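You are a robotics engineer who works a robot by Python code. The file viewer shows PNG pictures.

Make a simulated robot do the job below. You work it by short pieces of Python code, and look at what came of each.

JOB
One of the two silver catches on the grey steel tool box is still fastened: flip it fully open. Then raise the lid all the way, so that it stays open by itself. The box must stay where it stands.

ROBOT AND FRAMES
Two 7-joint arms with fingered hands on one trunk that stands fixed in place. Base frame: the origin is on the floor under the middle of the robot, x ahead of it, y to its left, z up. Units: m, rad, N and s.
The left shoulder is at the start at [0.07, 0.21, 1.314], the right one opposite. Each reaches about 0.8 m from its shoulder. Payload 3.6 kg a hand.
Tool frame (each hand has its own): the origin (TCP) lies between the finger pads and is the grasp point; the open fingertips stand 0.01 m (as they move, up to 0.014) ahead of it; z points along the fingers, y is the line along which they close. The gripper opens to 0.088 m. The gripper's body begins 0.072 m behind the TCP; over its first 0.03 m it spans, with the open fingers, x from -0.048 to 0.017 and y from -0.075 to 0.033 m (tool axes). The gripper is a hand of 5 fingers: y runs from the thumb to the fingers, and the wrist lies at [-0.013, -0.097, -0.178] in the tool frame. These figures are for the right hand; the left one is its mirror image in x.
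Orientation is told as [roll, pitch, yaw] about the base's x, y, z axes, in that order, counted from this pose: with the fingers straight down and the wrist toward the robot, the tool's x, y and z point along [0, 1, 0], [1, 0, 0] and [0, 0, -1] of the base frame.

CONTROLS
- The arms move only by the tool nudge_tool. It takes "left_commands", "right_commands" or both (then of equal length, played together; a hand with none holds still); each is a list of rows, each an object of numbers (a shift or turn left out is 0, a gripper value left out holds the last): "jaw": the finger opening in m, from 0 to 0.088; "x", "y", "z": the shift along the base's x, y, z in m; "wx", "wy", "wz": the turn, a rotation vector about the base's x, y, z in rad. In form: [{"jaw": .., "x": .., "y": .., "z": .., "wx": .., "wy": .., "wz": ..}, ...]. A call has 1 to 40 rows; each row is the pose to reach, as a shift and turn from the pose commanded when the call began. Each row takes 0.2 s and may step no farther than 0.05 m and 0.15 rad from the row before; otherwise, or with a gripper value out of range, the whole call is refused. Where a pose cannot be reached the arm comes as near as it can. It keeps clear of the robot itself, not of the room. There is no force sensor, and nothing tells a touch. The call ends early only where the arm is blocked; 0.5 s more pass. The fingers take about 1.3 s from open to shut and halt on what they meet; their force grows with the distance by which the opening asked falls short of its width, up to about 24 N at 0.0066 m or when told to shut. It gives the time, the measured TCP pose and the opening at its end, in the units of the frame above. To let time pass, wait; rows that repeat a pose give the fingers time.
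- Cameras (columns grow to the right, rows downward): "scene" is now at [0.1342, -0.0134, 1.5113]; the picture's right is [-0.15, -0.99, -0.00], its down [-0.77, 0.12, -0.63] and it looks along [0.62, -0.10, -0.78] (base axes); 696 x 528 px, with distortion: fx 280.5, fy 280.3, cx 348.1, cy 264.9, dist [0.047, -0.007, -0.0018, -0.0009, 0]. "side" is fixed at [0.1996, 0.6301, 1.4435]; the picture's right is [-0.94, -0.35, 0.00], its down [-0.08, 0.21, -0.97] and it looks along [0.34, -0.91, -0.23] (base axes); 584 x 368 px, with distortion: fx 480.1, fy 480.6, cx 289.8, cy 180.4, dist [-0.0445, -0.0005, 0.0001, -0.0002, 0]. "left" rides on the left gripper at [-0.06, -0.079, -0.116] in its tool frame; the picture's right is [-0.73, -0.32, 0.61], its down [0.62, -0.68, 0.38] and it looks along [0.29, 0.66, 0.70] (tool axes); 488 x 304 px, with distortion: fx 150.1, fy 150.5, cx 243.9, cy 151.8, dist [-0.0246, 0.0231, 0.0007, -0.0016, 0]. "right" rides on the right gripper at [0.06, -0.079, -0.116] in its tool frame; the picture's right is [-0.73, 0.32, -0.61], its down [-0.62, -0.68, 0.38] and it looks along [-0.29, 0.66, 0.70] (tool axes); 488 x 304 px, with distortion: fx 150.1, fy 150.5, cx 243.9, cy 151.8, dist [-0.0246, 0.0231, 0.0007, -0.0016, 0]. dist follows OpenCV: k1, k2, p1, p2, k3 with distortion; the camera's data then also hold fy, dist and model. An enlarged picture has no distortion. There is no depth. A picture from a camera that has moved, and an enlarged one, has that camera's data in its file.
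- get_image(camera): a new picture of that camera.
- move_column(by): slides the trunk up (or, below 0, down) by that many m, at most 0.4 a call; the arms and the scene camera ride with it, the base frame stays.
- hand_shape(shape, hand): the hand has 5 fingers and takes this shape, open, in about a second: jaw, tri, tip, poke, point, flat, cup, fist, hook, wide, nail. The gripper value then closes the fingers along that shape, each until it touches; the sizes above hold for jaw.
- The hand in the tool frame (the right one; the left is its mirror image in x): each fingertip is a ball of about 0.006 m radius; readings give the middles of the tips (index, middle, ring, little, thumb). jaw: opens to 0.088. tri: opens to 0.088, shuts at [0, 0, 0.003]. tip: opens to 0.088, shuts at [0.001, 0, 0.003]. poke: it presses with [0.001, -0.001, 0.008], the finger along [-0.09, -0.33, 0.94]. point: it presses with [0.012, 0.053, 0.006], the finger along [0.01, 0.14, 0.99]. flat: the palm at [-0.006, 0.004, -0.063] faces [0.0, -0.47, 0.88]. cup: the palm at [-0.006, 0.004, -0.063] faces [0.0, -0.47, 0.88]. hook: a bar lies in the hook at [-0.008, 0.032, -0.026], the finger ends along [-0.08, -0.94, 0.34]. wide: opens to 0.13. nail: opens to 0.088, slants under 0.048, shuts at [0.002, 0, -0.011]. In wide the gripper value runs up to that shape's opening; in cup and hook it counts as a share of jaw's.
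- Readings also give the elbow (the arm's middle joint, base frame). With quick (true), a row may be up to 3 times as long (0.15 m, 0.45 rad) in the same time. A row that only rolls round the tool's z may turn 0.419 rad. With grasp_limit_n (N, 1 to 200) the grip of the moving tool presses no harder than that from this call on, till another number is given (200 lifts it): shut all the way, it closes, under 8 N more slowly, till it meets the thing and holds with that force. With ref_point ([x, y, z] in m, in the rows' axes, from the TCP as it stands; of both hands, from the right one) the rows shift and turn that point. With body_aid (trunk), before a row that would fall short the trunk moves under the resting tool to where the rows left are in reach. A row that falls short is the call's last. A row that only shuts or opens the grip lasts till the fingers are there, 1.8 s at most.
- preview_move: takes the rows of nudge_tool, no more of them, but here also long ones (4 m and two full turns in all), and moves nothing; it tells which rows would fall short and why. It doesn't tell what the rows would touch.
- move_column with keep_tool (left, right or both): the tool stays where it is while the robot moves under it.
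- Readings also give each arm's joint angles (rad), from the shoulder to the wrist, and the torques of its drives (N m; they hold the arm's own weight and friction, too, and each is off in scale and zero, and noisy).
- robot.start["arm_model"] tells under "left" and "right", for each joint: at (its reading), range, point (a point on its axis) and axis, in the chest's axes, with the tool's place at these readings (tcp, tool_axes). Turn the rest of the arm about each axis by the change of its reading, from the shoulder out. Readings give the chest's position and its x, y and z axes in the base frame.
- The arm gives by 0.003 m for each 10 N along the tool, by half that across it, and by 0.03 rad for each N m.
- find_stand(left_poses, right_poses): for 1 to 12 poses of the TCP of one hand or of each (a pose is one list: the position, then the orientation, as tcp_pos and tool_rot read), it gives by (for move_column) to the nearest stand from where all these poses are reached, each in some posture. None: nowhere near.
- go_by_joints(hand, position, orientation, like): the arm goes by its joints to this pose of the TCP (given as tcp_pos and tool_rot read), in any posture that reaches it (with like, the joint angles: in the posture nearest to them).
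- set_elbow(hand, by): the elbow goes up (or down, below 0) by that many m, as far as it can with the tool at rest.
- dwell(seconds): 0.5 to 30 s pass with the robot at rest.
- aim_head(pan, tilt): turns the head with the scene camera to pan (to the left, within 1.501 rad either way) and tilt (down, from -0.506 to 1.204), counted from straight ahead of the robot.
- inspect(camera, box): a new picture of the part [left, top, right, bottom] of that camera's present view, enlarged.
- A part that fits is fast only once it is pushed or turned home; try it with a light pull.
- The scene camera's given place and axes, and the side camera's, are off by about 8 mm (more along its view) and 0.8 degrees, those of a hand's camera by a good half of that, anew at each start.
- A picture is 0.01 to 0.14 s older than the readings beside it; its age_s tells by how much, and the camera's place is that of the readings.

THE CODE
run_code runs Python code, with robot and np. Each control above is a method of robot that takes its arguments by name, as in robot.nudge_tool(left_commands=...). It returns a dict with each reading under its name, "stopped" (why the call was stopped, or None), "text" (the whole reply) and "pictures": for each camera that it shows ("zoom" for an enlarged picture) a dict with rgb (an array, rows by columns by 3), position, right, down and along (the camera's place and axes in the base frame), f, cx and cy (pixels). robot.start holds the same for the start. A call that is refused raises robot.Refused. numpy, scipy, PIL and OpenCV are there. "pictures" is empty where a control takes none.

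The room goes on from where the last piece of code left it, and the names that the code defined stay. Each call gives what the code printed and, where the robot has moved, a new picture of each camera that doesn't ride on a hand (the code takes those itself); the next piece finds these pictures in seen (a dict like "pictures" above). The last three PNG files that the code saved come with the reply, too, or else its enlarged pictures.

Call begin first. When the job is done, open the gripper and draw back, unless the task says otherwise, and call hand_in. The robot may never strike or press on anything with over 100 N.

Request:
begin()

```text
The code runs in /workdir/runs/start0.
clock: 0.0
left_tcp_pos: [0.4706, 0.0604, 1.3922]
left_tool_rot: [-0.001, 0.004, 0.002]
left_opening: 0.0877
left_shape: jaw
left_fingertips: [[-0.0053, 0.0488, 0.0019], [0.0083, 0.0512, 0.002], [0.0231, 0.0506, -0.001], [0.0356, 0.0482, -0.016], [0.0002, -0.0504, 0.0008]]
left_joint angles: [2.47, 0.517, -1.813, 1.799, 1.761, -1.41, 1.241]
left_joint torques: [10.53, -1.05, 4.63, -3.8, -0.44, 0.1, 0.15]
left_elbow: [0.2498, 0.3378, 1.5316]
right_tcp_pos: [0.3394, -0.2326, 1.3834]
right_tool_rot: [0.001, 0.003, 0.001]
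right_opening: 0.0876
right_shape: jaw
right_fingertips: [[0.0056, 0.0497, 0.002], [-0.0084, 0.0499, 0.0033], [-0.0233, 0.0498, 0.0006], [-0.036, 0.0489, -0.0156], [0.0002, -0.0504, 0.001]]
right_joint angles: [0.393, 2.344, 0.354, 2.285, -0.962, 1.117, -2.33]
right_joint torques: [2.12, 5.21, 2.58, -4.59, -0.22, -0.35, 0.01]
right_elbow: [0.0111, -0.4226, 1.5309]
trunk travel left (down, up): [-0.85, 0.09]
chest position: [0.002, -0.0, 1.3137]
chest axes: [[1.0, -0.0002, -0.0016], [0.0002, 1.0, 0.0006], [0.0016, -0.0006, 1.0]]
head pan, tilt: [-0.152, 0.89]
at 0 s; pictures: scene, side
```

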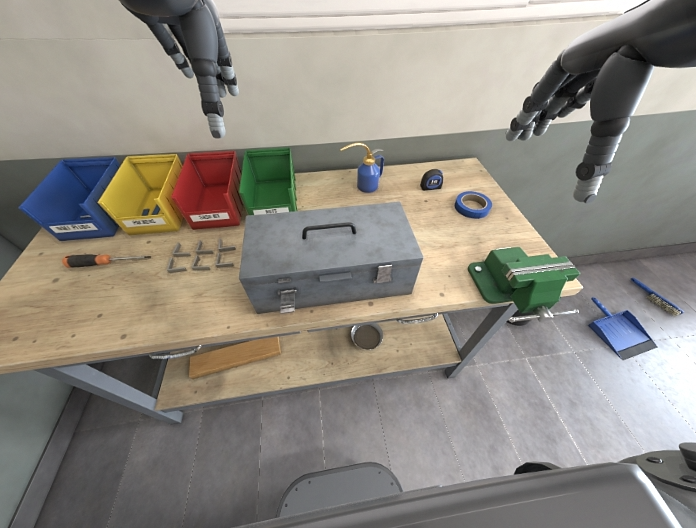

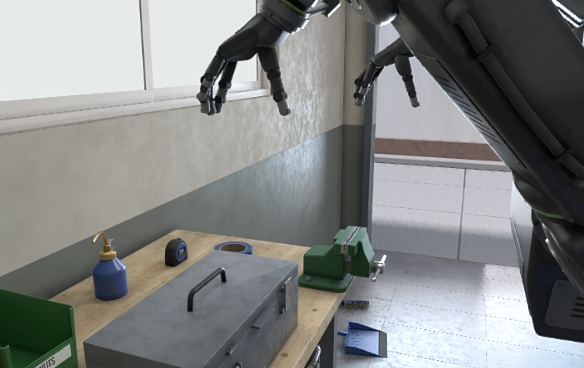

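```python
from PIL import Image
import cv2
def save(p,name):
    Image.fromarray(p['rgb']).save(name)
def cam(p):
    return {k:(np.round(v,4).tolist() if k!='rgb' and not isinstance(v,str) else None) for k,v in p.items() if k!='rgb'}
Z={}
r=robot.inspect(camera='scene',box=[230,180,440,330]); Z['s0']=r['pictures']['zoom']; save(Z['s0'],'a.png'); print(cam(Z['s0']), Z['s0']['rgb'].shape)
r=robot.inspect(camera='scene',box=[340,245,430,315]); Z['s1']=r['pictures']['zoom']; save(Z['s1'],'b.png'); print(cam(Z['s1']))
r=robot.inspect(camera='side',box=[180,240,340,368]); Z['d0']=r['pictures']['zoom']; save(Z['d0'],'c.png'); print(cam(Z['d0']))
print(robot.start.keys())
print(robot.start['arm_model'])
```

```text
{'position': [0.1342, -0.0134, 1.5113], 'right': [-0.1517, -0.9884, -0.0003], 'down': [-0.7688, 0.1182, -0.6284], 'along': [0.6212, -0.0951, -0.7779], 'f': 936.2, 'cx': 390.4, 'cy': 294.1, 'age_s': 0.031} (524, 696, 3)
{'position': [0.1342, -0.0134, 1.5113], 'right': [-0.1517, -0.9884, -0.0003], 'down': [-0.7688, 0.1182, -0.6284], 'along': [0.6212, -0.0951, -0.7779], 'f': 2098.9, 'cx': 72.6, 'cy': 148.8, 'age_s': 0.031}
{'position': [0.1996, 0.6301, 1.4435], 'right': [-0.9377, -0.3474, 0.0], 'down': [-0.0784, 0.2117, -0.9742], 'along': [0.3384, -0.9135, -0.2258], 'f': 1379.9, 'cx': 378.4, 'cy': -171.4, 'age_s': 0.028}
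dict_keys(['stopped', 'text', 'clock', 'left_tcp_pos', 'left_tool_rot', 'left_opening', 'left_shape', 'left_fingertips', 'left_joint angles', 'left_joint torques', 'left_elbow', 'right_tcp_pos', 'right_tool_rot', 'right_opening', 'right_shape', 'right_fingertips', 'right_joint angles', 'right_joint torques', 'right_elbow', 'trunk travel left (down, up)', 'chest position', 'chest axes', 'head pan, tilt', 'pictures', 'arm_model'])
{'left': {'at': [2.46999, 0.51697, -1.81375, 1.79926, 1.76069, -1.41075, 1.24023], 'range': [[-1.15192, 2.96706], [-0.40143, 2.56563], [-2.56563, 2.56563], [0.03491, 2.51327], [-2.86234, 2.86234], [-1.41372, 1.41372], [-3.00197, 3.00197]], 'point': [[0.0679, 0.1431, 0.0002], [0.0679, 0.211, 0.0001], [0.1176, 0.2566, 0.0628], [0.2476, 0.3382, 0.2157], [0.2989, 0.2597, 0.2428], [0.3685, 0.0747, 0.256], [0.4017, 0.0747, 0.2122]], 'axis': [[0.0, -1.0, 0.0006], [-0.7839, 0.0004, 0.6209], [-0.5398, -0.4946, -0.6812], [0.687, 0.2087, -0.696], [-0.3516, 0.9338, -0.067], [-0.7542, -0.3249, -0.5707], [-0.6036, 0.0006, 0.7973]], 'slides': [False, False, False, False, False, False, False], 'tcp': [0.4658, 0.062, 0.0784], 'tool_axes': [[0.0001, 1.0, -0.0006], [1.0, -0.0001, 0.0022], [0.0022, -0.0006, -1.0]]}, 'right': {'at': [0.39252, 2.34328, 0.3543, 2.28429, -0.9615, 1.11701, -2.33036], 'range': [[-1.15192, 2.96706], [-0.40143, 2.56563], [-2.56563, 2.56563], [0.03491, 2.51327], [-2.86234, 2.86234], [-1.41372, 1.41372], [-3.00197, 3.00197]], 'point': [[0.0679, -0.1416, 0.0003], [0.0679, -0.2095, 0.0004], [0.0432, -0.2754, 0.0597], [0.0081, -0.4221, 0.2153], [0.0875, -0.3725, 0.243], [0.2376, -0.2434, 0.2477], [0.2708, -0.2434, 0.2038]], 'axis': [[0.0, -1.0, 0.0006], [-0.9233, -0.0002, -0.384], [-0.268, -0.7158, 0.6448], [-0.5783, 0.6549, 0.4866], [0.758, 0.6518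, 0.0237], [-0.5783, 0.6884, -0.4378], [0.6034, -0.0002, -0.7974]], 'slides': [False, False, False, False, False, False, False], 'tcp': [0.3349, -0.2308, 0.07], 'tool_axes': [[0.0, 1.0, -0.0003], [1.0, 0.0, 0.002], [0.002, -0.0003, -1.0]]}}
at 0 s; pictures: a.png, b.png, c.png
```

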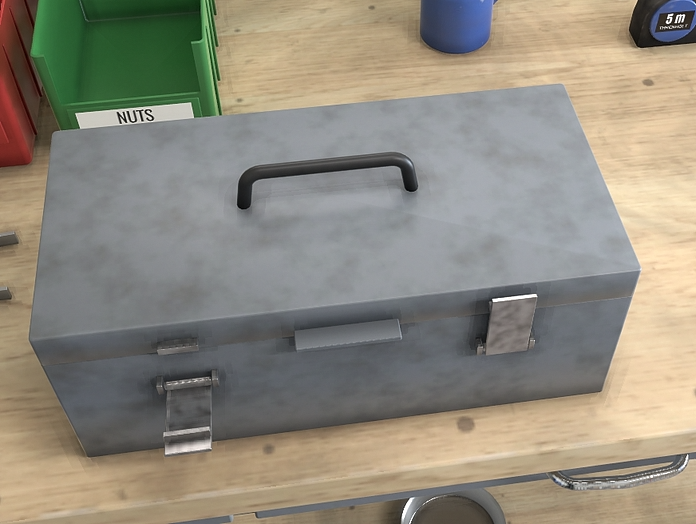

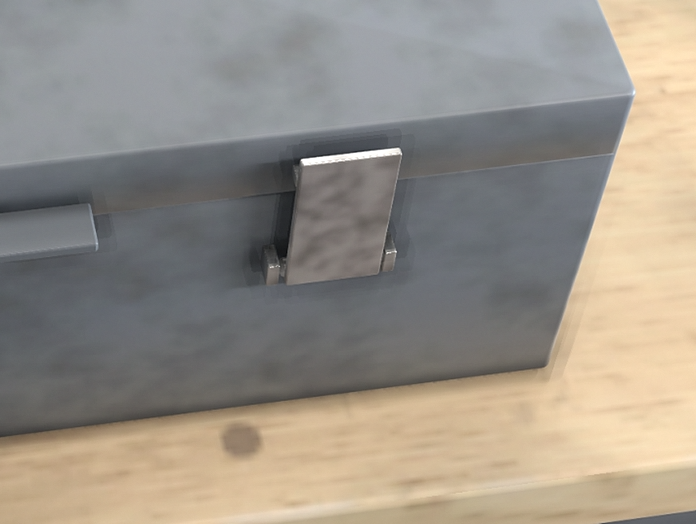

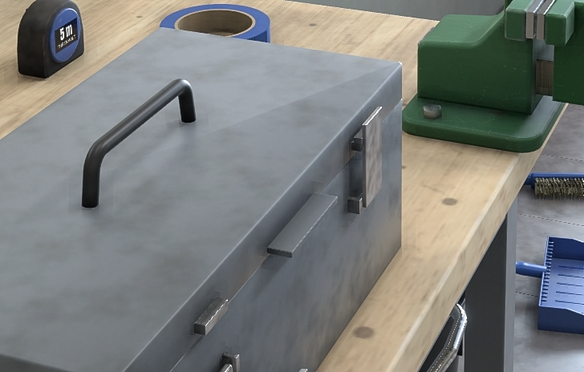

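```python
def ray(p,u,v):
    if 'dist' in p and p['dist'] is not None and np.any(np.array(p['dist'])!=0):
        K=np.array([[p['f'],0,p['cx']],[0,p.get('fy',p['f']),p['cy']],[0,0,1]])
        x,y=cv2.undistortPoints(np.array([[[u,v]]],float),K,np.array(p['dist'],float))[0,0]
    else:
        x=(u-p['cx'])/p['f']; y=(v-p['cy'])/p['f']
    d=np.array(p['right'])*x+np.array(p['down'])*y+np.array(p['along'])
    return np.array(p['position'],float), d/np.linalg.norm(d)
def tri(*obs):
    A=np.zeros((3,3));b=np.zeros(3);rs=[]
    for p,u,v in obs:
        o,d=ray(p,u,v);M=np.eye(3)-np.outer(d,d);A+=M;b+=M@o;rs.append((o,M))
    X=np.linalg.solve(A,b)
    return np.round(X,4),[round(float(np.linalg.norm(M@(X-o))),4) for o,M in rs]
def onz(p,u,v,z):
    o,d=ray(p,u,v);return np.round(o+d*(z-o[2])/d[2],4)
def proj(p,X):
    X=np.array(X,float)-np.array(p['position'])
    c=np.array([X@np.array(p['right']),X@np.array(p['down']),X@np.array(p['along'])])
    if 'dist' in p and p['dist'] is not None and np.any(np.array(p['dist'])!=0):
        K=np.array([[p['f'],0,p['cx']],[0,p.get('fy',p['f']),p['cy']],[0,0,1]])
        return cv2.projectPoints(c[None],np.zeros(3),np.zeros(3),K,np.array(p['dist'],float))[0][0,0]
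    return np.array([p['cx']+p['f']*c[0]/c[2],p['cy']+p['f']*c[1]/c[2]])
s0,s1,d0=Z['s0'],Z['s1'],Z['d0']
print('lid FR',tri((s0,640,269),(d0,401,63)))
print('lid BR',tri((s0,563,84),(d0,160,29)))
print('bot FR',tri((s0,602,391),(d0,401,247)))
print('handle L foot',tri((s0,244,206),(d0,90,204)))
print('handle R foot',tri((s0,411,188),(d0,188,119)))
print('catch top L',tri((s1,301,164),(d0,366,125)))
print('catch top R',tri((s1,401,153),(d0,382,108)))
print('catch bot L',tri((s1,286,285),(d0,366,207)))
print('lip L',tri((s0,297,349),(d0,291,253)))
print('lip R',tri((s0,402,337),(d0,337,197)))
print(robot.start['pictures']['scene'].keys())
r=robot.inspect(camera='side',box=[60,230,340,368]); Z['d1']=r['pictures']['zoom']; save(Z['d1'],'a.png')
r=robot.inspect(camera='side',box=[255,260,315,330]); Z['d2']=r['pictures']['zoom']; save(Z['d2'],'b.png')
r=robot.inspect(camera='scene',box=[255,265,325,325]); Z['s2']=r['pictures']['zoom']; save(Z['s2'],'c.png')
```

```text
lid FR (array([ 0.4972, -0.2295,  1.0597]), [0.0049, 0.0049])
lid BR (array([ 0.691 , -0.2325,  1.0562]), [0.0061, 0.0061])
bot FR (array([ 0.4971, -0.2303,  0.9167]), [0.0043, 0.0043])
handle L foot (array([0.5967, 0.0176, 1.0558]), [0.0056, 0.0056])
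handle R foot (array([ 0.5954, -0.0977,  1.0575]), [0.006, 0.006])
catch top L (array([ 0.4866, -0.131 ,  1.0581]), [0.0043, 0.0043])
catch top R (array([ 0.4863, -0.1595,  1.0577]), [0.0041, 0.0041])
catch bot L (array([ 0.4865, -0.1313,  1.0006]), [0.0045, 0.0045])
lip L (array([ 0.4845, -0.0073,  1.0358]), [0.0042, 0.0042])
lip R (array([ 0.4833, -0.0737,  1.0369]), [0.0045, 0.0045])
dict_keys(['position', 'right', 'down', 'along', 'f', 'cx', 'cy', 'fy', 'dist', 'model', 'age_s', 'rgb'])
at 0 s; pictures: a.png, b.png, c.png
```

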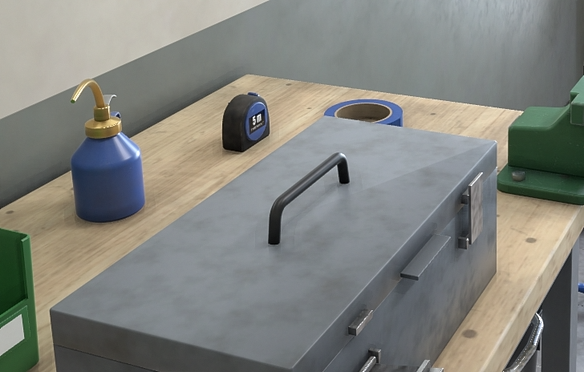

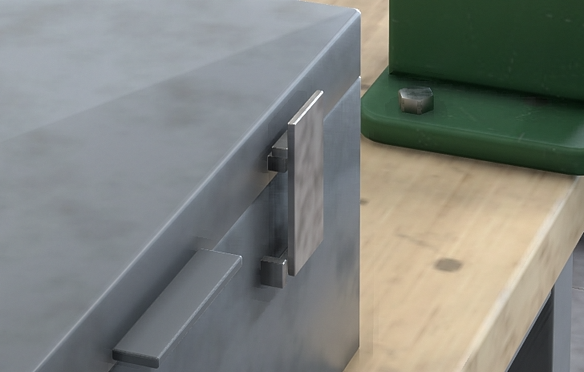

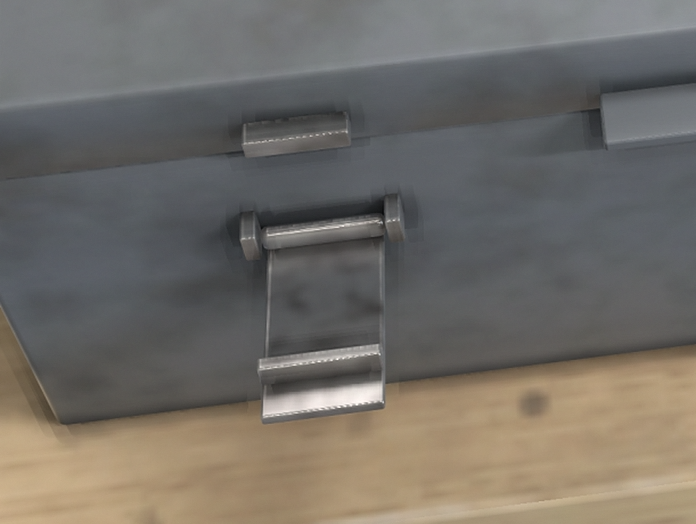

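```python
from scipy.spatial.transform import Rotation as Rot
R0=np.array([[0,1,0],[1,0,0],[0,0,-1.]]).T
def Rof(rpy): return Rot.from_euler('xyz',rpy).as_matrix()@R0
def rpyof(R): return Rot.from_matrix(R@R0.T).as_euler('xyz')
last=robot.start
CMD={h:[np.array(last[h+'_tcp_pos'],float),Rof(last[h+'_tool_rot'])] for h in('left','right')}
def sync(h,r=None):
    r=r or last
    CMD[h]=[np.array(r[h+'_tcp_pos'],float),Rof(r[h+'_tool_rot'])]
def show(r,h):
    print(h,'t',r['clock'],'pos',r[h+'_tcp_pos'],'rot',r[h+'_tool_rot'],'open',r[h+'_opening'],'stopped',r['stopped'])
    print('   err mm',np.round((np.array(r[h+'_tcp_pos'])-CMD[h][0])*1000,1),'q',r[h+'_joint angles'],'tq',r[h+'_joint torques'],'elb',r[h+'_elbow'])
def rows_for(h,poses,jaws=None):
    p0,Rr=CMD[h];rows=[]
    for i,(p,R) in enumerate(poses):
        d=np.array(p)-p0;w=Rot.from_matrix(R@Rr.T).as_rotvec()
        row=dict(x=float(d[0]),y=float(d[1]),z=float(d[2]),wx=float(w[0]),wy=float(w[1]),wz=float(w[2]))
        if jaws is not None and jaws[i] is not None: row['jaw']=float(jaws[i])
        rows.append(row)
    return rows
def interp(a,b,step=0.03,astep=0.12):
    (p0,Ra),(p1,Rb)=a,b
    p0=np.array(p0,float);p1=np.array(p1,float)
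    w=Rot.from_matrix(Rb@Ra.T).as_rotvec()
    n=int(max(1,np.ceil(np.linalg.norm(p1-p0)/step),np.ceil(np.linalg.norm(w)/astep)))
    return [(p0+(p1-p0)*k/n,Rot.from_rotvec(w*k/n).as_matrix()@Ra) for k in range(1,n+1)]
def play(h,poses,jaws=None,quiet=False,**kw):
    global last
    for i in range(0,len(poses),40):
        ch=poses[i:i+40]
        r=robot.nudge_tool(**{h+'_commands':rows_for(h,ch,None if jaws is None else jaws[i:i+40])},**kw)
        last=r;CMD[h]=[np.array(ch[-1][0],float),ch[-1][1]]
        if r['stopped'] or np.linalg.norm(np.array(r[h+'_tcp_pos'])-CMD[h][0])>0.01:
            print('!!',r['text']);show(r,h);sync(h,r);return r
    if not quiet: show(r,h)
    return r
def go(h,p,rpy=None,step=0.03,astep=0.12,jaw=None,**kw):
    R=CMD[h][1] if rpy is None else (Rof(rpy) if np.shape(rpy)==(3,) else rpy)
    ps=interp(CMD[h],(p,R),step,astep)
    return play(h,ps,None if jaw is None else [jaw]*len(ps),**kw)
def prev(h,poses):
    r=robot.preview_move(**{h+'_commands':rows_for(h,poses)});print(r['text']);return r
def tips(h,r=None):
    r=r or last
    return np.array(r[h+'_tcp_pos'])+np.array(r[h+'_fingertips'])@Rof(r[h+'_tool_rot']).T
def onx(p,u,v,x):
    o,d=ray(p,u,v);return np.round(o+d*(x-o[0])/d[0],4)
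def ony(p,u,v,y):
    o,d=ray(p,u,v);return np.round(o+d*(y-o[1])/d[1],4)
print('lid FL',onz(s0,30,342,1.058),'BL',onz(s0,53,131,1.058),'FR',onz(s0,640,269,1.058),'BR',onz(s0,563,84,1.058))
prev('right',interp(CMD['right'],([0.48,-0.145,1.14],Rof([0,0,0]))))
r=robot.hand_shape(shape='poke',hand='right');last=r;print(r['text'])
```

```text
lid FL [0.4925 0.1497 1.058 ] BL [0.6835 0.1497 1.058 ] FR [ 0.4924 -0.2289  1.058 ] BR [ 0.6792 -0.2296  1.058 ]
every row is in reach
right fingertips at the last pose, as now bent (base frame): [[0.527, -0.139, 1.138], [0.528, -0.153, 1.137], [0.528, -0.167, 1.14], [0.526, -0.18, 1.156], [0.428, -0.144, 1.139]]
clock: 1.6
left_tcp_pos: [0.4707, 0.0603, 1.3919]
left_tool_rot: [0.001, 0.004, 0.002]
left_opening: 0.0877
left_shape: jaw
left_fingertips: [[-0.0053, 0.0488, 0.0019], [0.0083, 0.0512, 0.002], [0.0231, 0.0506, -0.001], [0.0356, 0.0482, -0.016], [0.0002, -0.0504, 0.0008]]
left_joint angles: [2.47, 0.517, -1.813, 1.798, 1.761, -1.412, 1.239]
left_joint torques: [10.45, -0.94, 4.6, -3.7, -0.45, 0.11, 0.16]
left_elbow: [0.2498, 0.3378, 1.5316]
right_tcp_pos: [0.3394, -0.2327, 1.3831]
right_tool_rot: [0.003, 0.003, 0.001]
right_opening: 0.0002
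right_shape: poke
right_fingertips: [[0.001, 0.0062, 0.0032], [-0.0071, -0.0023, -0.0379], [-0.0211, -0.0057, -0.0409], [-0.0313, -0.0078, -0.0461], [0.01, 0.0018, -0.0321]]
right_joint angles: [0.393, 2.342, 0.354, 2.285, -0.962, 1.117, -2.33]
right_joint torques: [1.58, 5.57, 2.55, -4.84, -0.24, -0.32, 0.01]
right_elbow: [0.0069, -0.4232, 1.5295]
trunk travel left (down, up): [-0.85, 0.09]
chest position: [0.002, -0.0001, 1.3137]
chest axes: [[1.0, 0.0, -0.0016], [0.0, 1.0, 0.0006], [0.0016, -0.0006, 1.0]]
head pan, tilt: [-0.152, 0.89]
at 2 s; pictures: scene, side
```

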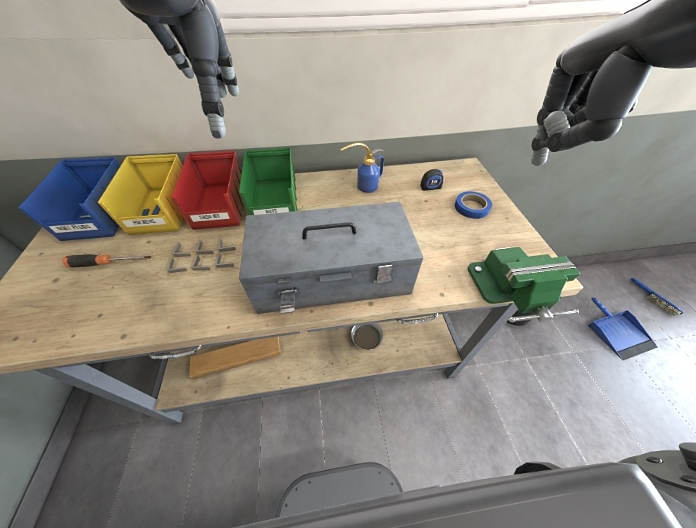

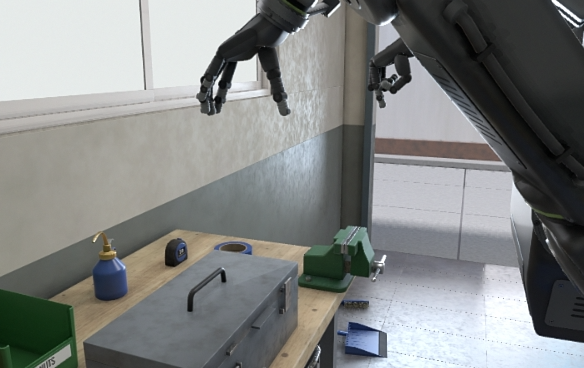

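```python
go('right',[0.46,-0.145,1.20],[0,0,0])
go('right',[0.484,-0.145,1.10],[0,0,0],step=0.02)
print(tips('right'))
r=robot.get_image(camera='right');Z['r0']=r['pictures']['right'];print(cam(Z['r0']))
Image.fromarray(Z['r0']['rgb']).resize((976,608),Image.LANCZOS).save('a.png')
r=robot.inspect(camera='side',box=[245,240,335,330]); Z['d3']=r['pictures']['zoom']; save(Z['d3'],'b.png')
r=robot.inspect(camera='scene',box=[335,215,445,305]); Z['s3']=r['pictures']['zoom']; save(Z['s3'],'c.png')
for k in('r0','d3','s3'): print(k,proj(Z[k],tips('right')[0]))
```

```text
right t 4.0 pos [0.4607, -0.1432, 1.1986] rot [0.001, 0.003, 0.001] open 0.0002 stopped None
   err mm [ 0.7  1.8 -1.4] q [-0.721, 2.395, 0.857, 2.279, -1.848, 1.042, -1.588] tq [9.25, 2.41, 4.24, -2.71, -0.41, -0.11, 0.02] elb [0.2446, -0.4006, 1.4788]
right t 6.0 pos [0.4838, -0.1419, 1.1007] rot [-0.001, -0.004, -0.003] open 0.0002 stopped None
   err mm [-0.2  3.1  0.7] q [-0.995, 2.468, 0.77, 2.211, -2.213, 0.972, -1.374] tq [10.87, 2.03, 4.42, -1.51, -0.38, 0.02, 0.02] elb [0.2969, -0.3874, 1.4354]
[[ 0.4836188  -0.13950235  1.09779682]
 [ 0.47952134 -0.14904789  1.13999047]
 [ 0.47805182 -0.16313674  1.14679891]
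 [ 0.47640112 -0.17282643  1.15220216]
 [ 0.48237434 -0.1372608   1.1355899 ]]
{'position': [0.4059, -0.0819, 1.2146], 'right': [0.3208, -0.7262, 0.6081], 'down': [-0.6813, -0.6229, -0.3845], 'along': [0.658, -0.2909, -0.6945], 'f': 150.1, 'cx': 243.9, 'cy': 151.8, 'fy': 150.5, 'dist': [-0.0246, 0.0231, 0.0007, -0.0016, 0.0], 'model': None, 'age_s': 0.045}
r0 [239.59751172 179.90870825]
d3 [293.32957544  95.86368449]
s3 [320.14958483 221.01748974]
at 6 s; pictures: scene, side, a.png, b.png, c.png
```

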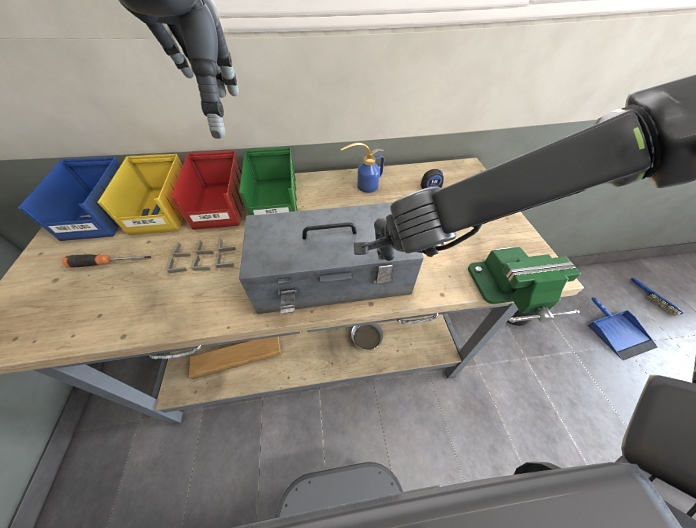

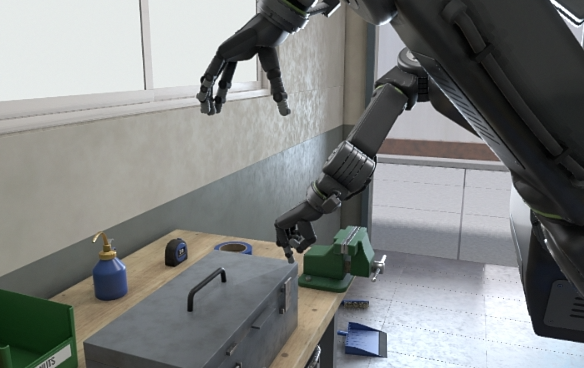

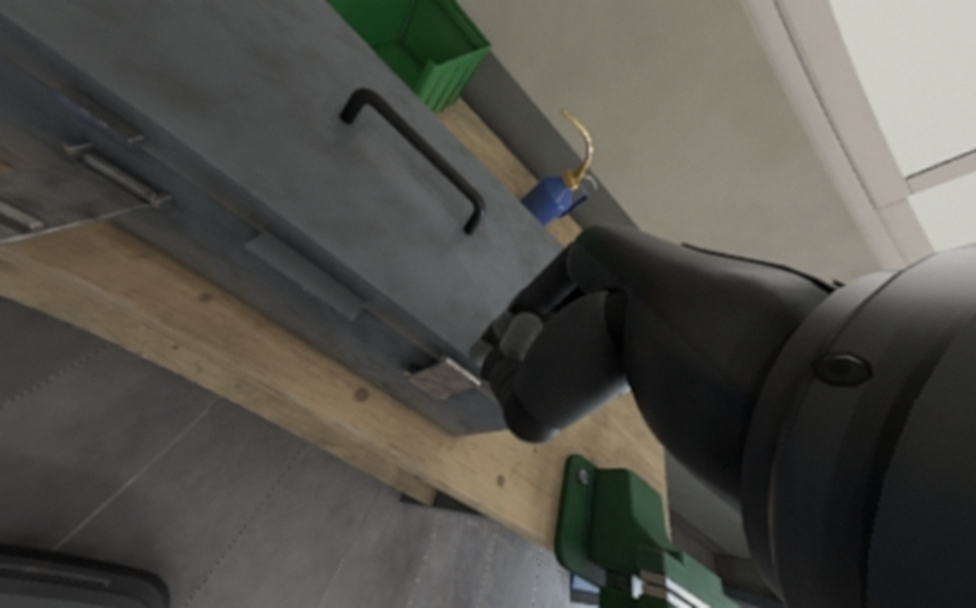

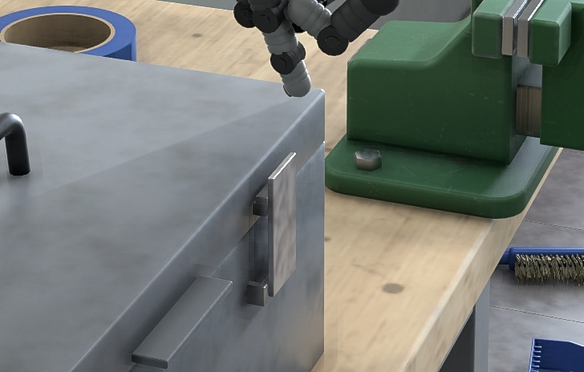

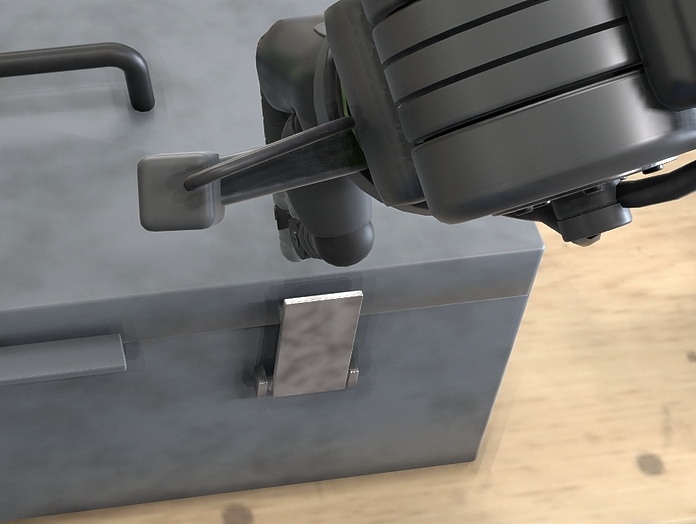

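```python
print(last['right_fingertips'])
r=robot.inspect(camera='right',box=[190,150,290,215]); Z['r1']=r['pictures']['zoom']; save(Z['r1'],'a.png')
r=robot.inspect(camera='side',box=[255,245,325,320]); Z['d4']=r['pictures']['zoom']; save(Z['d4'],'b.png')
r=robot.inspect(camera='right',box=[100,30,260,190]); Z['r2']=r['pictures']['zoom']; save(Z['r2'],'c.png')
for k in('r1','d4'): print(k,Z[k]['f'],proj(Z[k],tips('right')[0]))
```

```text
[[0.0024, -0.0002, 0.0029], [-0.0072, -0.0041, -0.0393], [-0.0213, -0.0055, -0.0461], [-0.031, -0.0071, -0.0515], [0.0046, -0.0013, -0.0349]]
r1 710.2 [241.67323406 140.89130549]
d4 2367.0 [293.69393244  90.74830827]
at 6 s; pictures: a.png, b.png, c.png
```

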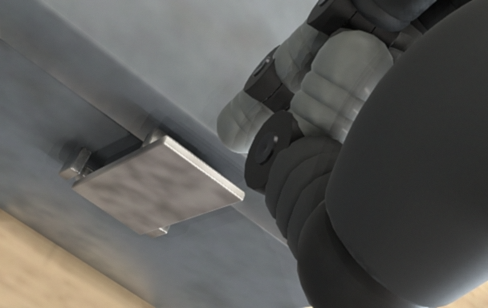

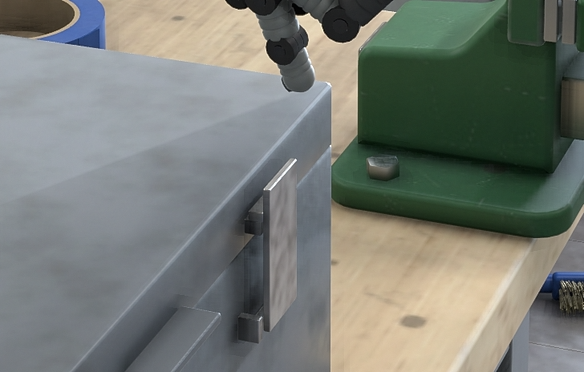

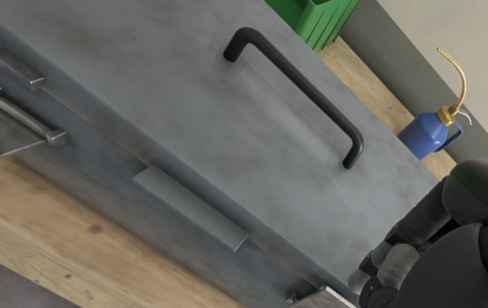

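```python
from scipy.optimize import least_squares
T0=tips('right')[0].copy()
def adj(p,x):
    # x: translation (camera axes), rotation (camera axes)
    A=np.array([p['right'],p['down'],p['along']],float).T
    A2=A@Rot.from_rotvec(x[3:]).as_matrix()
    q=dict(p);q['position']=np.array(p['position'])+A@x[:3];q['right'],q['down'],q['along']=A2.T
    return q
camof={'s':0,'d':1,'r':2,'l':3}
OBS={'cTL':[('s1',301,164),('d4',268,191),('r1',162,141)],
'cTR':[('s1',401,153),('d4',297,160),('r1',243,200)],
'cBL':[('s1',286,285),('d4',269,332),('r1',74,189)],
'lidFR':[('s1',634,94),('d4',331,84)],
'lidBR':[('s0',563,84),('d0',160,29)],
'lidBL':[('s0',53,131),('d1',51,310)],
'botFR':[('s0',602,391),('d0',401,247),('r0',227.5,218)],
'hL':[('s0',244,204),('d0',90,204),('r2',230,56)],
'hR':[('s0',411,186),('d0',188,119),('r2',348,164)],
'lipL':[('s0',296,346),('d2',158,360),('r2',134,178)],
'lipR':[('s0',402,335),('d2',241,256),('r2',236,250)],
}
KN=[(T0,'r1',238,133),(T0,'d4',298,77),(T0,'s3',292,250)]
def BA():
    names=list(OBS);X0=np.concatenate([tri(*[(Z[k],u,v) for k,u,v in OBS[n]])[0] for n in names])
    sig=np.array([[.005,.005,.008,.01,.01,.01]]*2+[[.003,.003,.005,.006,.006,.006]]*2).ravel()
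    def f(x):
        c=x[:24].reshape(4,6);P=x[24:].reshape(-1,3);res=list(x[:24]/sig)
        for n,X in zip(names,P):
            for k,u,v in OBS[n]: res+=list((proj(adj(Z[k],c[camof[k[0]]]),X)-[u,v])/1.5)
        for X,k,u,v in KN: res+=list((proj(adj(Z[k],c[camof[k[0]]]),X)-[u,v])/(2.5 if k[0]!='s' else 5))
        return np.array(res)
    s=least_squares(f,np.r_[np.zeros(24),X0],x_scale=0.01)
    C=np.linalg.inv(s.jac.T@s.jac);sd=np.sqrt(np.diag(C))[24:].reshape(-1,3)
    print('cost',s.cost,'max',np.abs(s.fun).max());print(np.round(s.x[:24].reshape(4,6),4))
    for n,X,e in zip(names,s.x[24:].reshape(-1,3),sd):print(n,np.round(X,4),np.round(e*1000,1))
    return s.x[:24].reshape(4,6),dict(zip(names,s.x[24:].reshape(-1,3)))
CC,PT=BA()
```

```text
cost 7.8346285181101525 max 1.3389273362481617
[[ 0.004  -0.003  -0.0064  0.0097  0.0054 -0.0068]
 [ 0.0001  0.0017  0.0017 -0.0032 -0.0025  0.0048]
 [ 0.0007  0.0015  0.0009 -0.0049 -0.0006  0.0017]
 [-0.      0.     -0.     -0.     -0.     -0.    ]]
cTL [ 0.4986 -0.143   1.049 ] [1.1 1.  1.5]
cTR [ 0.4984 -0.1727  1.0492] [1.1 1.2 1.6]
cBL [ 0.4987 -0.1442  0.9896] [1.2 1.2 1.8]
lidFR [ 0.51   -0.2466  1.0497] [1.4 1.8 1.8]
lidBR [ 0.7077 -0.2475  1.0495] [3.2 2.8 2.6]
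lidBL [0.7056 0.1487 1.0508] [3.3 2.7 2.9]
botFR [ 0.5114 -0.2481  0.9021] [2.  2.6 3.2]
hL [0.6083 0.011  1.0512] [1.9 1.7 1.9]
hR [ 0.6088 -0.108   1.0516] [2.  1.5 1.9]
lipL [ 0.4943 -0.0146  1.0289] [1.2 1.4 1.6]
lipR [ 0.4943 -0.0835  1.0291] [1.1 1.2 1.6]
at 6 s; pictures: none, as the robot has not moved
```

```python
def A(k): return adj(Z[k],CC[camof[k[0]]])
for n,(u,v) in dict(tipL=(262,421),hookL=(259,365),barL=(264,238),keepL=(245,150)).items(): print(n,ony(A('s2'),u,v,0.076))
for n,(u,v) in dict(tipR=(384,408),hookR=(381,350),barR=(384,224),keepR=(350,140)).items(): print(n,ony(A('s2'),u,v,0.046))
for n,(u,v) in dict(top_in=(264,191),top_out=(269,191),hook=(250,211),keep_b=(248,234),keep_o=(258,234),br1=(240,316),br2=(259,342)).items(): print(n,ony(A('d4'),u,v,-0.143))
def tipgo(h,p,rpy=None,i=0,**kw):
    R=CMD[h][1] if rpy is None else Rof(rpy)
    return go(h,np.array(p)-R@np.array(last[h+'_fingertips'][i]),R,**kw)
tipgo('right',[0.505,-0.160,1.066],step=0.01)
print(tips('right')[0])
def look(side=[255,255,325,325],right=[190,150,290,215],scene=None):
    if side: r=robot.inspect(camera='side',box=side); Z['dl']=r['pictures']['zoom']; save(Z['dl'],'a.png')
    if right: r=robot.inspect(camera='right',box=right); Z['rl']=r['pictures']['zoom']; save(Z['rl'],'b.png')
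    if scene: r=robot.inspect(camera='scene',box=scene); Z['sl']=r['pictures']['zoom']; save(Z['sl'],'c.png')
look(scene=[335,225,445,315])
```

```text
tipL [0.4498 0.076  0.9907]
hookL [0.4631 0.076  0.995 ]
barL [0.5056 0.076  0.9883]
keepL [0.5141 0.076  1.0154]
tipR [0.4467 0.046  0.9948]
hookR [0.4619 0.046  0.9968]
barR [0.5105 0.046  0.9811]
keepR [0.4921 0.046  1.0435]
top_in [ 0.5002 -0.143   1.0488]
top_out [ 0.4981 -0.143   1.0491]
hook [ 0.5059 -0.143   1.0396]
keep_b [ 0.5069 -0.143   1.0299]
keep_o [ 0.5028 -0.143   1.0306]
br1 [ 0.5105 -0.143   0.995 ]
br2 [ 0.5028 -0.143   0.9854]
right t 8.3 pos [0.504, -0.1603, 1.0711] rot [-0.001, -0.004, -0.003] open 0.0002 stopped None
   err mm [-1.2  2.1  2.2] q [-1.066, 2.452, 0.726, 2.131, -2.299, 0.904, -1.384] tq [12.24, 2.22, 4.51, -0.7, -0.24, 0.12, 0.03] elb [0.2986, -0.392, 1.4162]
[ 0.5038188  -0.15790235  1.06819682]
at 8 s; pictures: scene, side, a.png, b.png, c.png
```

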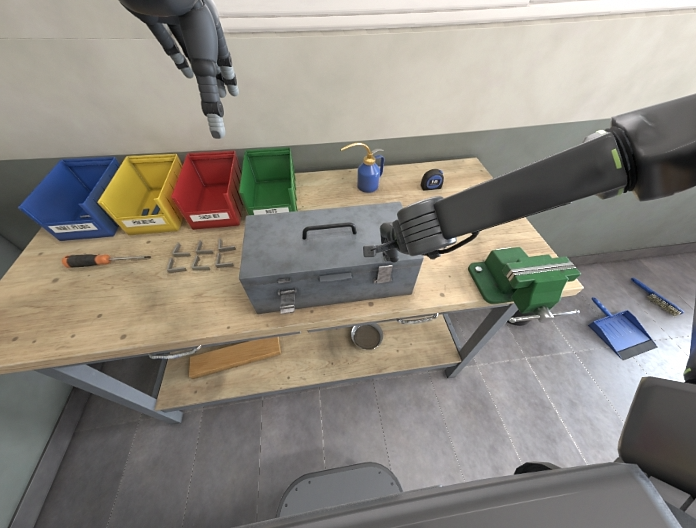

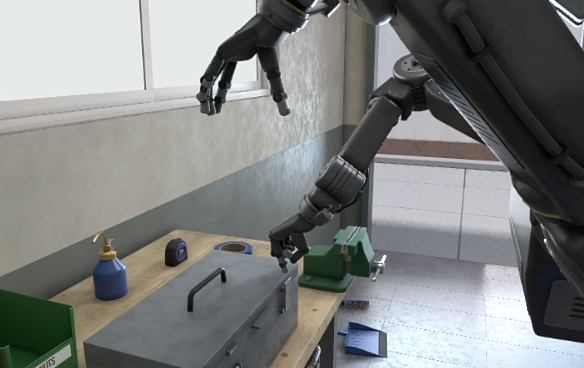

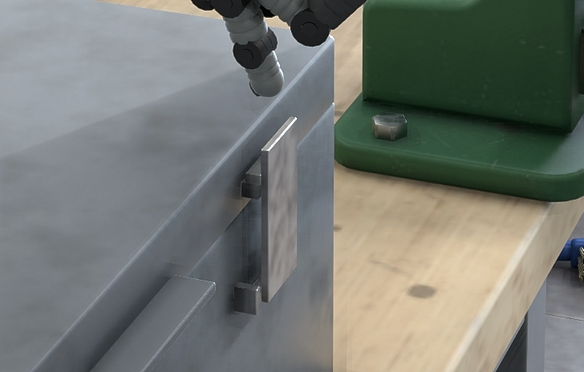

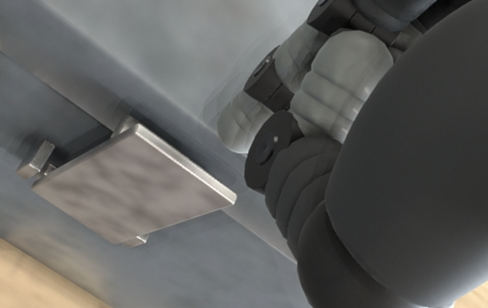

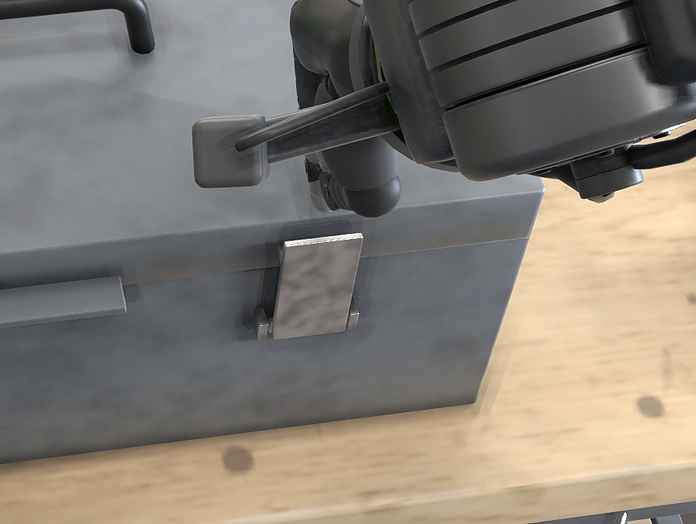

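```python
Z['r3']=Z['rl'];Z['d5']=Z['dl'];T1=tips('right')[0].copy()
OBS['cTL']+=[('r3',131,130)];OBS['cTR']+=[('r3',233,204)];OBS['cBL']+=[('r3',33,189)]
KN+=[(T1,'r3',238,133),(T1,'d5',267,81)]
CC,PT=BA()
tipgo('right',[0.506,-0.160,1.054],step=0.004)
print(tips('right')[0],last['right_fingertips'][0])
look()
```

```text
cost 10.836223219008394 max 1.7398828681028362
[[ 0.004  -0.003  -0.0067  0.0105  0.005  -0.0067]
 [ 0.0006  0.0019  0.0017 -0.003  -0.0032  0.0069]
 [ 0.0012  0.0013  0.001  -0.0036 -0.002   0.0018]
 [-0.      0.      0.     -0.      0.      0.    ]]
cTL [ 0.4991 -0.1428  1.0491] [0.8 0.7 1.1]
cTR [ 0.4991 -0.1728  1.0491] [0.8 0.9 1.2]
cBL [ 0.4993 -0.1441  0.9895] [0.9 0.9 1.4]
lidFR [ 0.5106 -0.2467  1.0496] [1.1 1.5 1.5]
lidBR [ 0.7083 -0.2474  1.0498] [2.9 2.6 2.4]
lidBL [0.7059 0.149  1.0514] [3.1 2.7 2.7]
botFR [ 0.5123 -0.2482  0.9018] [1.7 2.3 2.8]
hL [0.6086 0.0113 1.0516] [1.7 1.6 1.7]
hR [ 0.6092 -0.1078  1.0518] [1.7 1.3 1.7]
lipL [ 0.4947 -0.0144  1.029 ] [1.1 1.4 1.4]
lipR [ 0.4949 -0.0833  1.0291] [0.9 1.1 1.3]
right t 9.5 pos [0.5059, -0.163, 1.0569] rot [-0.001, -0.004, -0.003] open 0.0002 stopped None
   err mm [-0.3 -0.6  0. ] q [-1.101, 2.459, 0.721, 2.114, -2.337, 0.897, -1.363] tq [11.49, 2.3, 4.36, -1.17, -0.38, 0.04, 0.05] elb [0.3021, -0.3896, 1.4083]
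[ 0.5057188  -0.16060235  1.05399682] [0.0024, -0.0002, 0.0029]
at 10 s; pictures: scene, side, a.png, b.png
```

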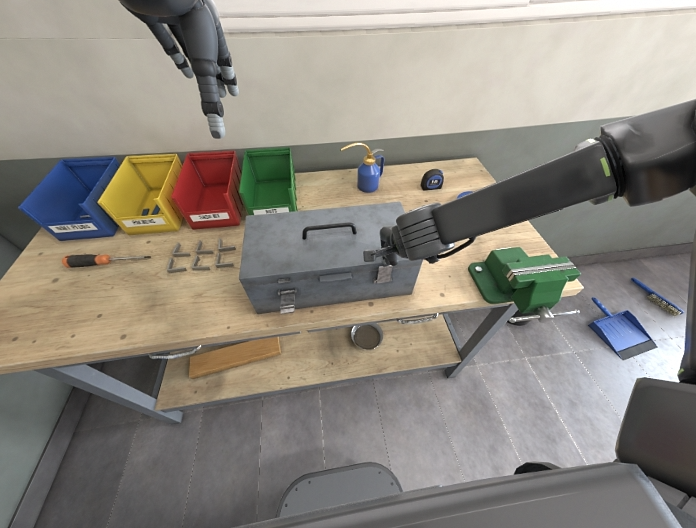

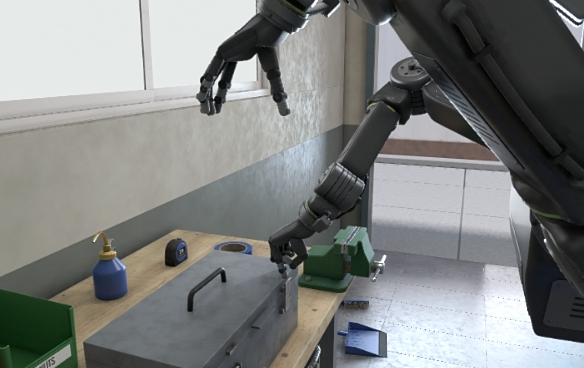

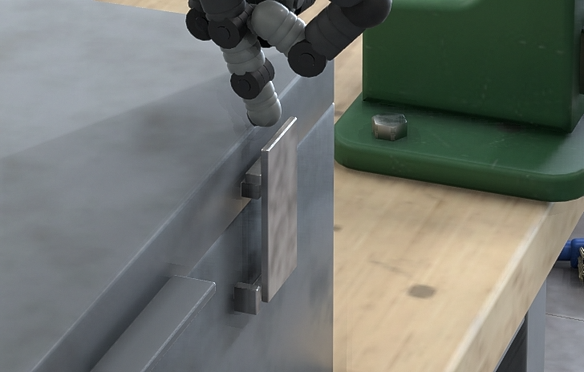

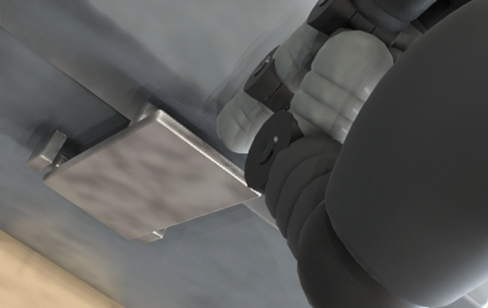

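```python
TIP=np.array([0.0024,-0.0002,0.0029])
def tp(p,rpy=[0,0,0]):
    R=Rof(rpy);return (np.array(p)-R@TIP,R)
for p in ([0.5055,-0.159,1.051],[0.5045,-0.159,1.049],[0.502,-0.159,1.047]):
    play('right',[tp(p)]*2)
    print(tips('right')[0],last['right_fingertips'][0])
look()
```

```text
right t 10.1 pos [0.5045, -0.161, 1.0548] rot [-0.001, -0.004, -0.003] open 0.0002 stopped None
   err mm [-1.2  0.4  0.9] q [-1.112, 2.463, 0.721, 2.114, -2.349, 0.901, -1.353] tq [11.36, 2.16, 4.37, -0.71, -0.35, 0.11, 0.05] elb [0.3013, -0.3867, 1.406]
[ 0.5043188  -0.15860235  1.05189682] [0.0024, -0.0002, 0.0029]
right t 10.7 pos [0.5037, -0.1605, 1.0525] rot [-0.001, -0.005, -0.003] open 0.0002 stopped None
   err mm [-1.   0.9  0.6] q [-1.117, 2.466, 0.721, 2.114, -2.356, 0.902, -1.346] tq [10.53, 2.36, 3.94, -0.67, -0.21, -0.04, 0.06] elb [0.3048, -0.3879, 1.4029]
[ 0.50352171 -0.15810236  1.04959664] [0.0024, -0.0002, 0.0029]
right t 11.4 pos [0.5024, -0.1618, 1.0504] rot [-0.001, -0.004, -0.003] open 0.0002 stopped None
   err mm [ 0.2 -0.4  0.5] q [-1.124, 2.464, 0.721, 2.121, -2.368, 0.908, -1.335] tq [11.29, 1.28, 3.95, -0.22, -0.23, 0.09, 0.03] elb [0.3056, -0.389, 1.4016]
[ 0.50341689 -0.15990584  1.04760212] [0.0019, 0.001, 0.0028]
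at 11 s; pictures: scene, side, a.png, b.png
```

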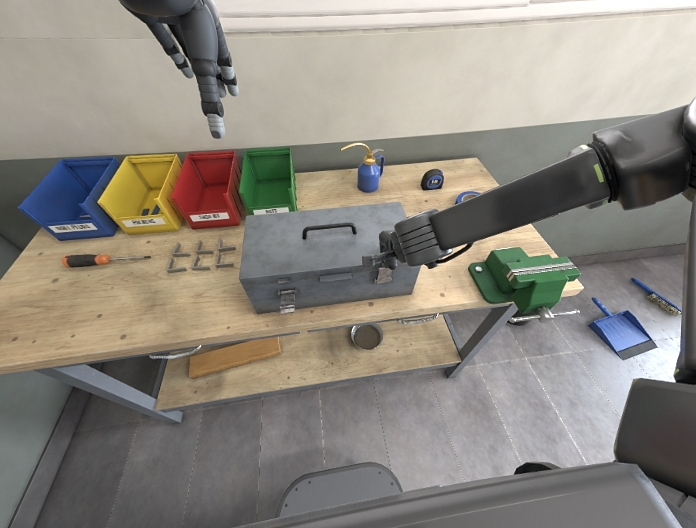

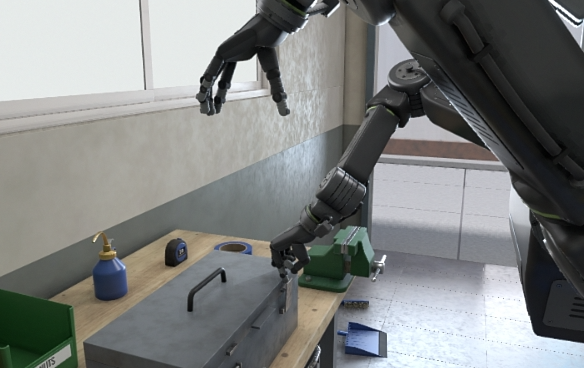

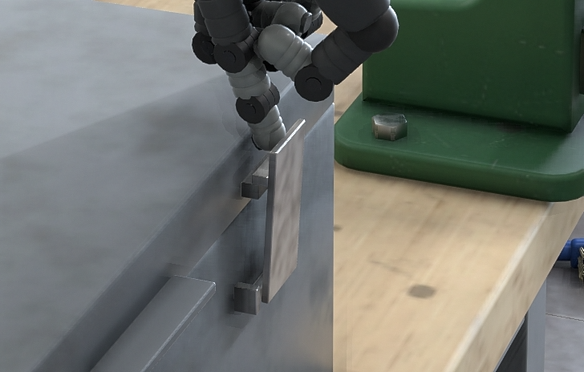

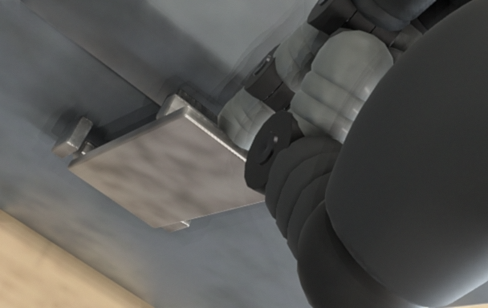

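```python
H=np.array([0.505,-0.159,0.991])
def arc(a,r=0.0555): a=np.radians(a);return H+r*np.array([-np.sin(a),0,np.cos(a)])
play('right',[tp(arc(a)) for a in (5,7,9,11,13)])
print(tips('right')[0],last['right_fingertips'][0])
play('right',[tp(arc(a)) for a in (16,19,22,25,28)])
print(tips('right')[0],last['right_fingertips'][0])
look()
```

```text
right t 12.7 pos [0.4924, -0.1612, 1.0478] rot [-0.001, -0.004, -0.003] open 0.0002 stopped None
   err mm [-0.3  0.2 -0.2] q [-1.14, 2.44, 0.731, 2.154, -2.395, 0.937, -1.325] tq [11.95, 1.21, 3.87, -0.19, -0.18, 0.08, -0.03] elb [0.3012, -0.3929, 1.4007]
[ 0.49341689 -0.15930584  1.04500212] [0.0019, 0.001, 0.0028]
right t 14.2 pos [0.4775, -0.1607, 1.0432] rot [-0.001, -0.004, -0.003] open 0.0002 stopped None
   err mm [-1.6  0.7  0.3] q [-1.15, 2.428, 0.723, 2.201, -2.44, 0.969, -1.285] tq [10.53, 1.2, 3.72, 0.19, -0.23, 0.14, 0.03] elb [0.3015, -0.3947, 1.3961]
[ 0.47691421 -0.15850013  1.04129542] [0.0022, -0.0006, 0.0019]
at 14 s; pictures: scene, side, a.png, b.png
```

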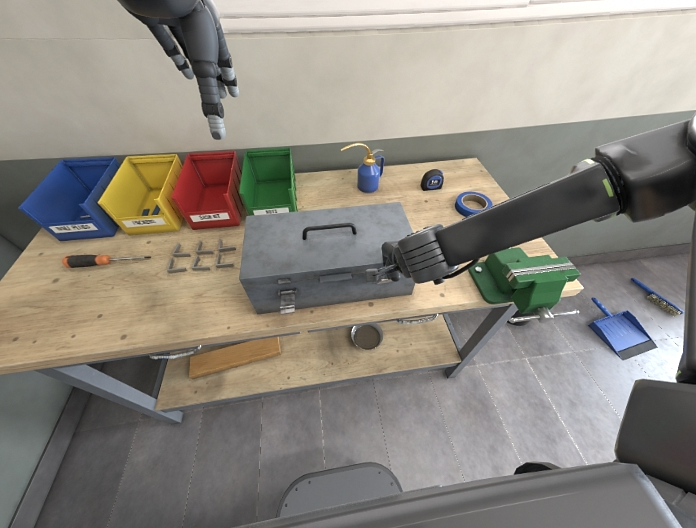

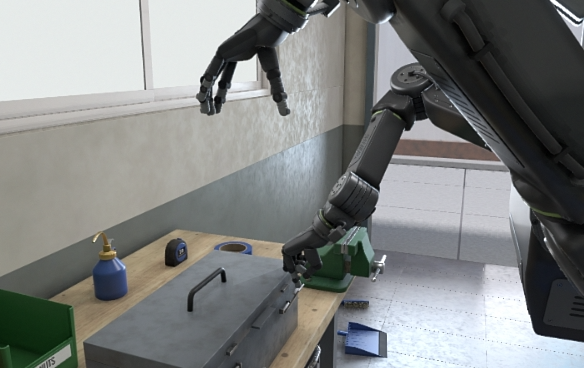

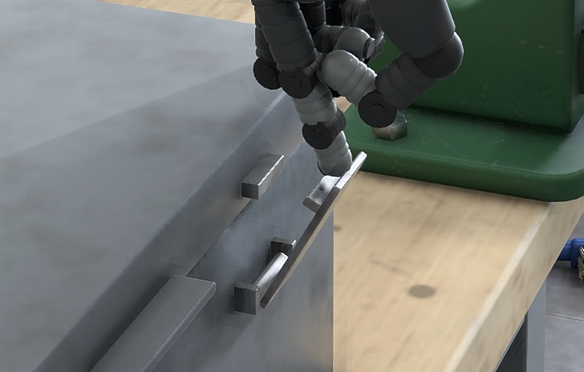

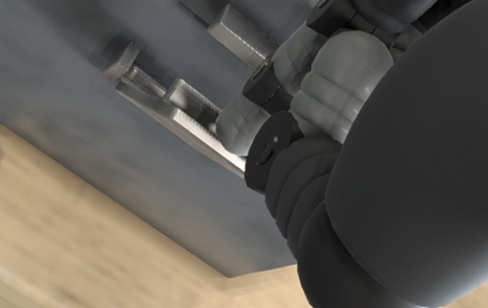

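```python
play('right',[tp(arc(a,0.056)) for a in np.arange(32,57,4)])
print(tips('right')[0],last['right_fingertips'][0])
play('right',[tp(arc(a,0.0555)) for a in np.arange(60,81,4)])
print(tips('right')[0],last['right_fingertips'][0])
look(side=[260,270,340,345],right=None)
r=robot.get_image(camera='right');Z['r4']=r['pictures']['right']
Image.fromarray(Z['r4']['rgb']).resize((976,608),Image.LANCZOS).save('b.png')
```

```text
right t 16.3 pos [0.4571, -0.1604, 1.0239] rot [-0.001, -0.004, -0.003] open 0.0002 stopped None
   err mm [-1.7  1.  -1.3] q [-1.164, 2.445, 0.672, 2.258, -2.531, 0.998, -1.18] tq [10.17, 0.83, 3.55, 0.42, -0.23, 0.22, 0.04] elb [0.3072, -0.3933, 1.3901]
[ 0.45822249 -0.15770696  1.02030173] [0.0027, 0.0011, 0.0036]
right t 18.1 pos [0.4486, -0.1595, 1.0046] rot [-0.001, -0.004, -0.001] open 0.0002 stopped None
   err mm [-1.9  1.9  1.1] q [-1.164, 2.543, 0.562, 2.251, -2.632, 0.967, -1.011] tq [11.14, 1.7, 3.18, -0.12, -0.19, 0.24, 0.02] elb [0.3199, -0.3668, 1.3965]
[ 0.45021609 -0.15740512  1.00110433] [0.0021, 0.0016, 0.0035]
at 18 s; pictures: scene, side, a.png, b.png
```

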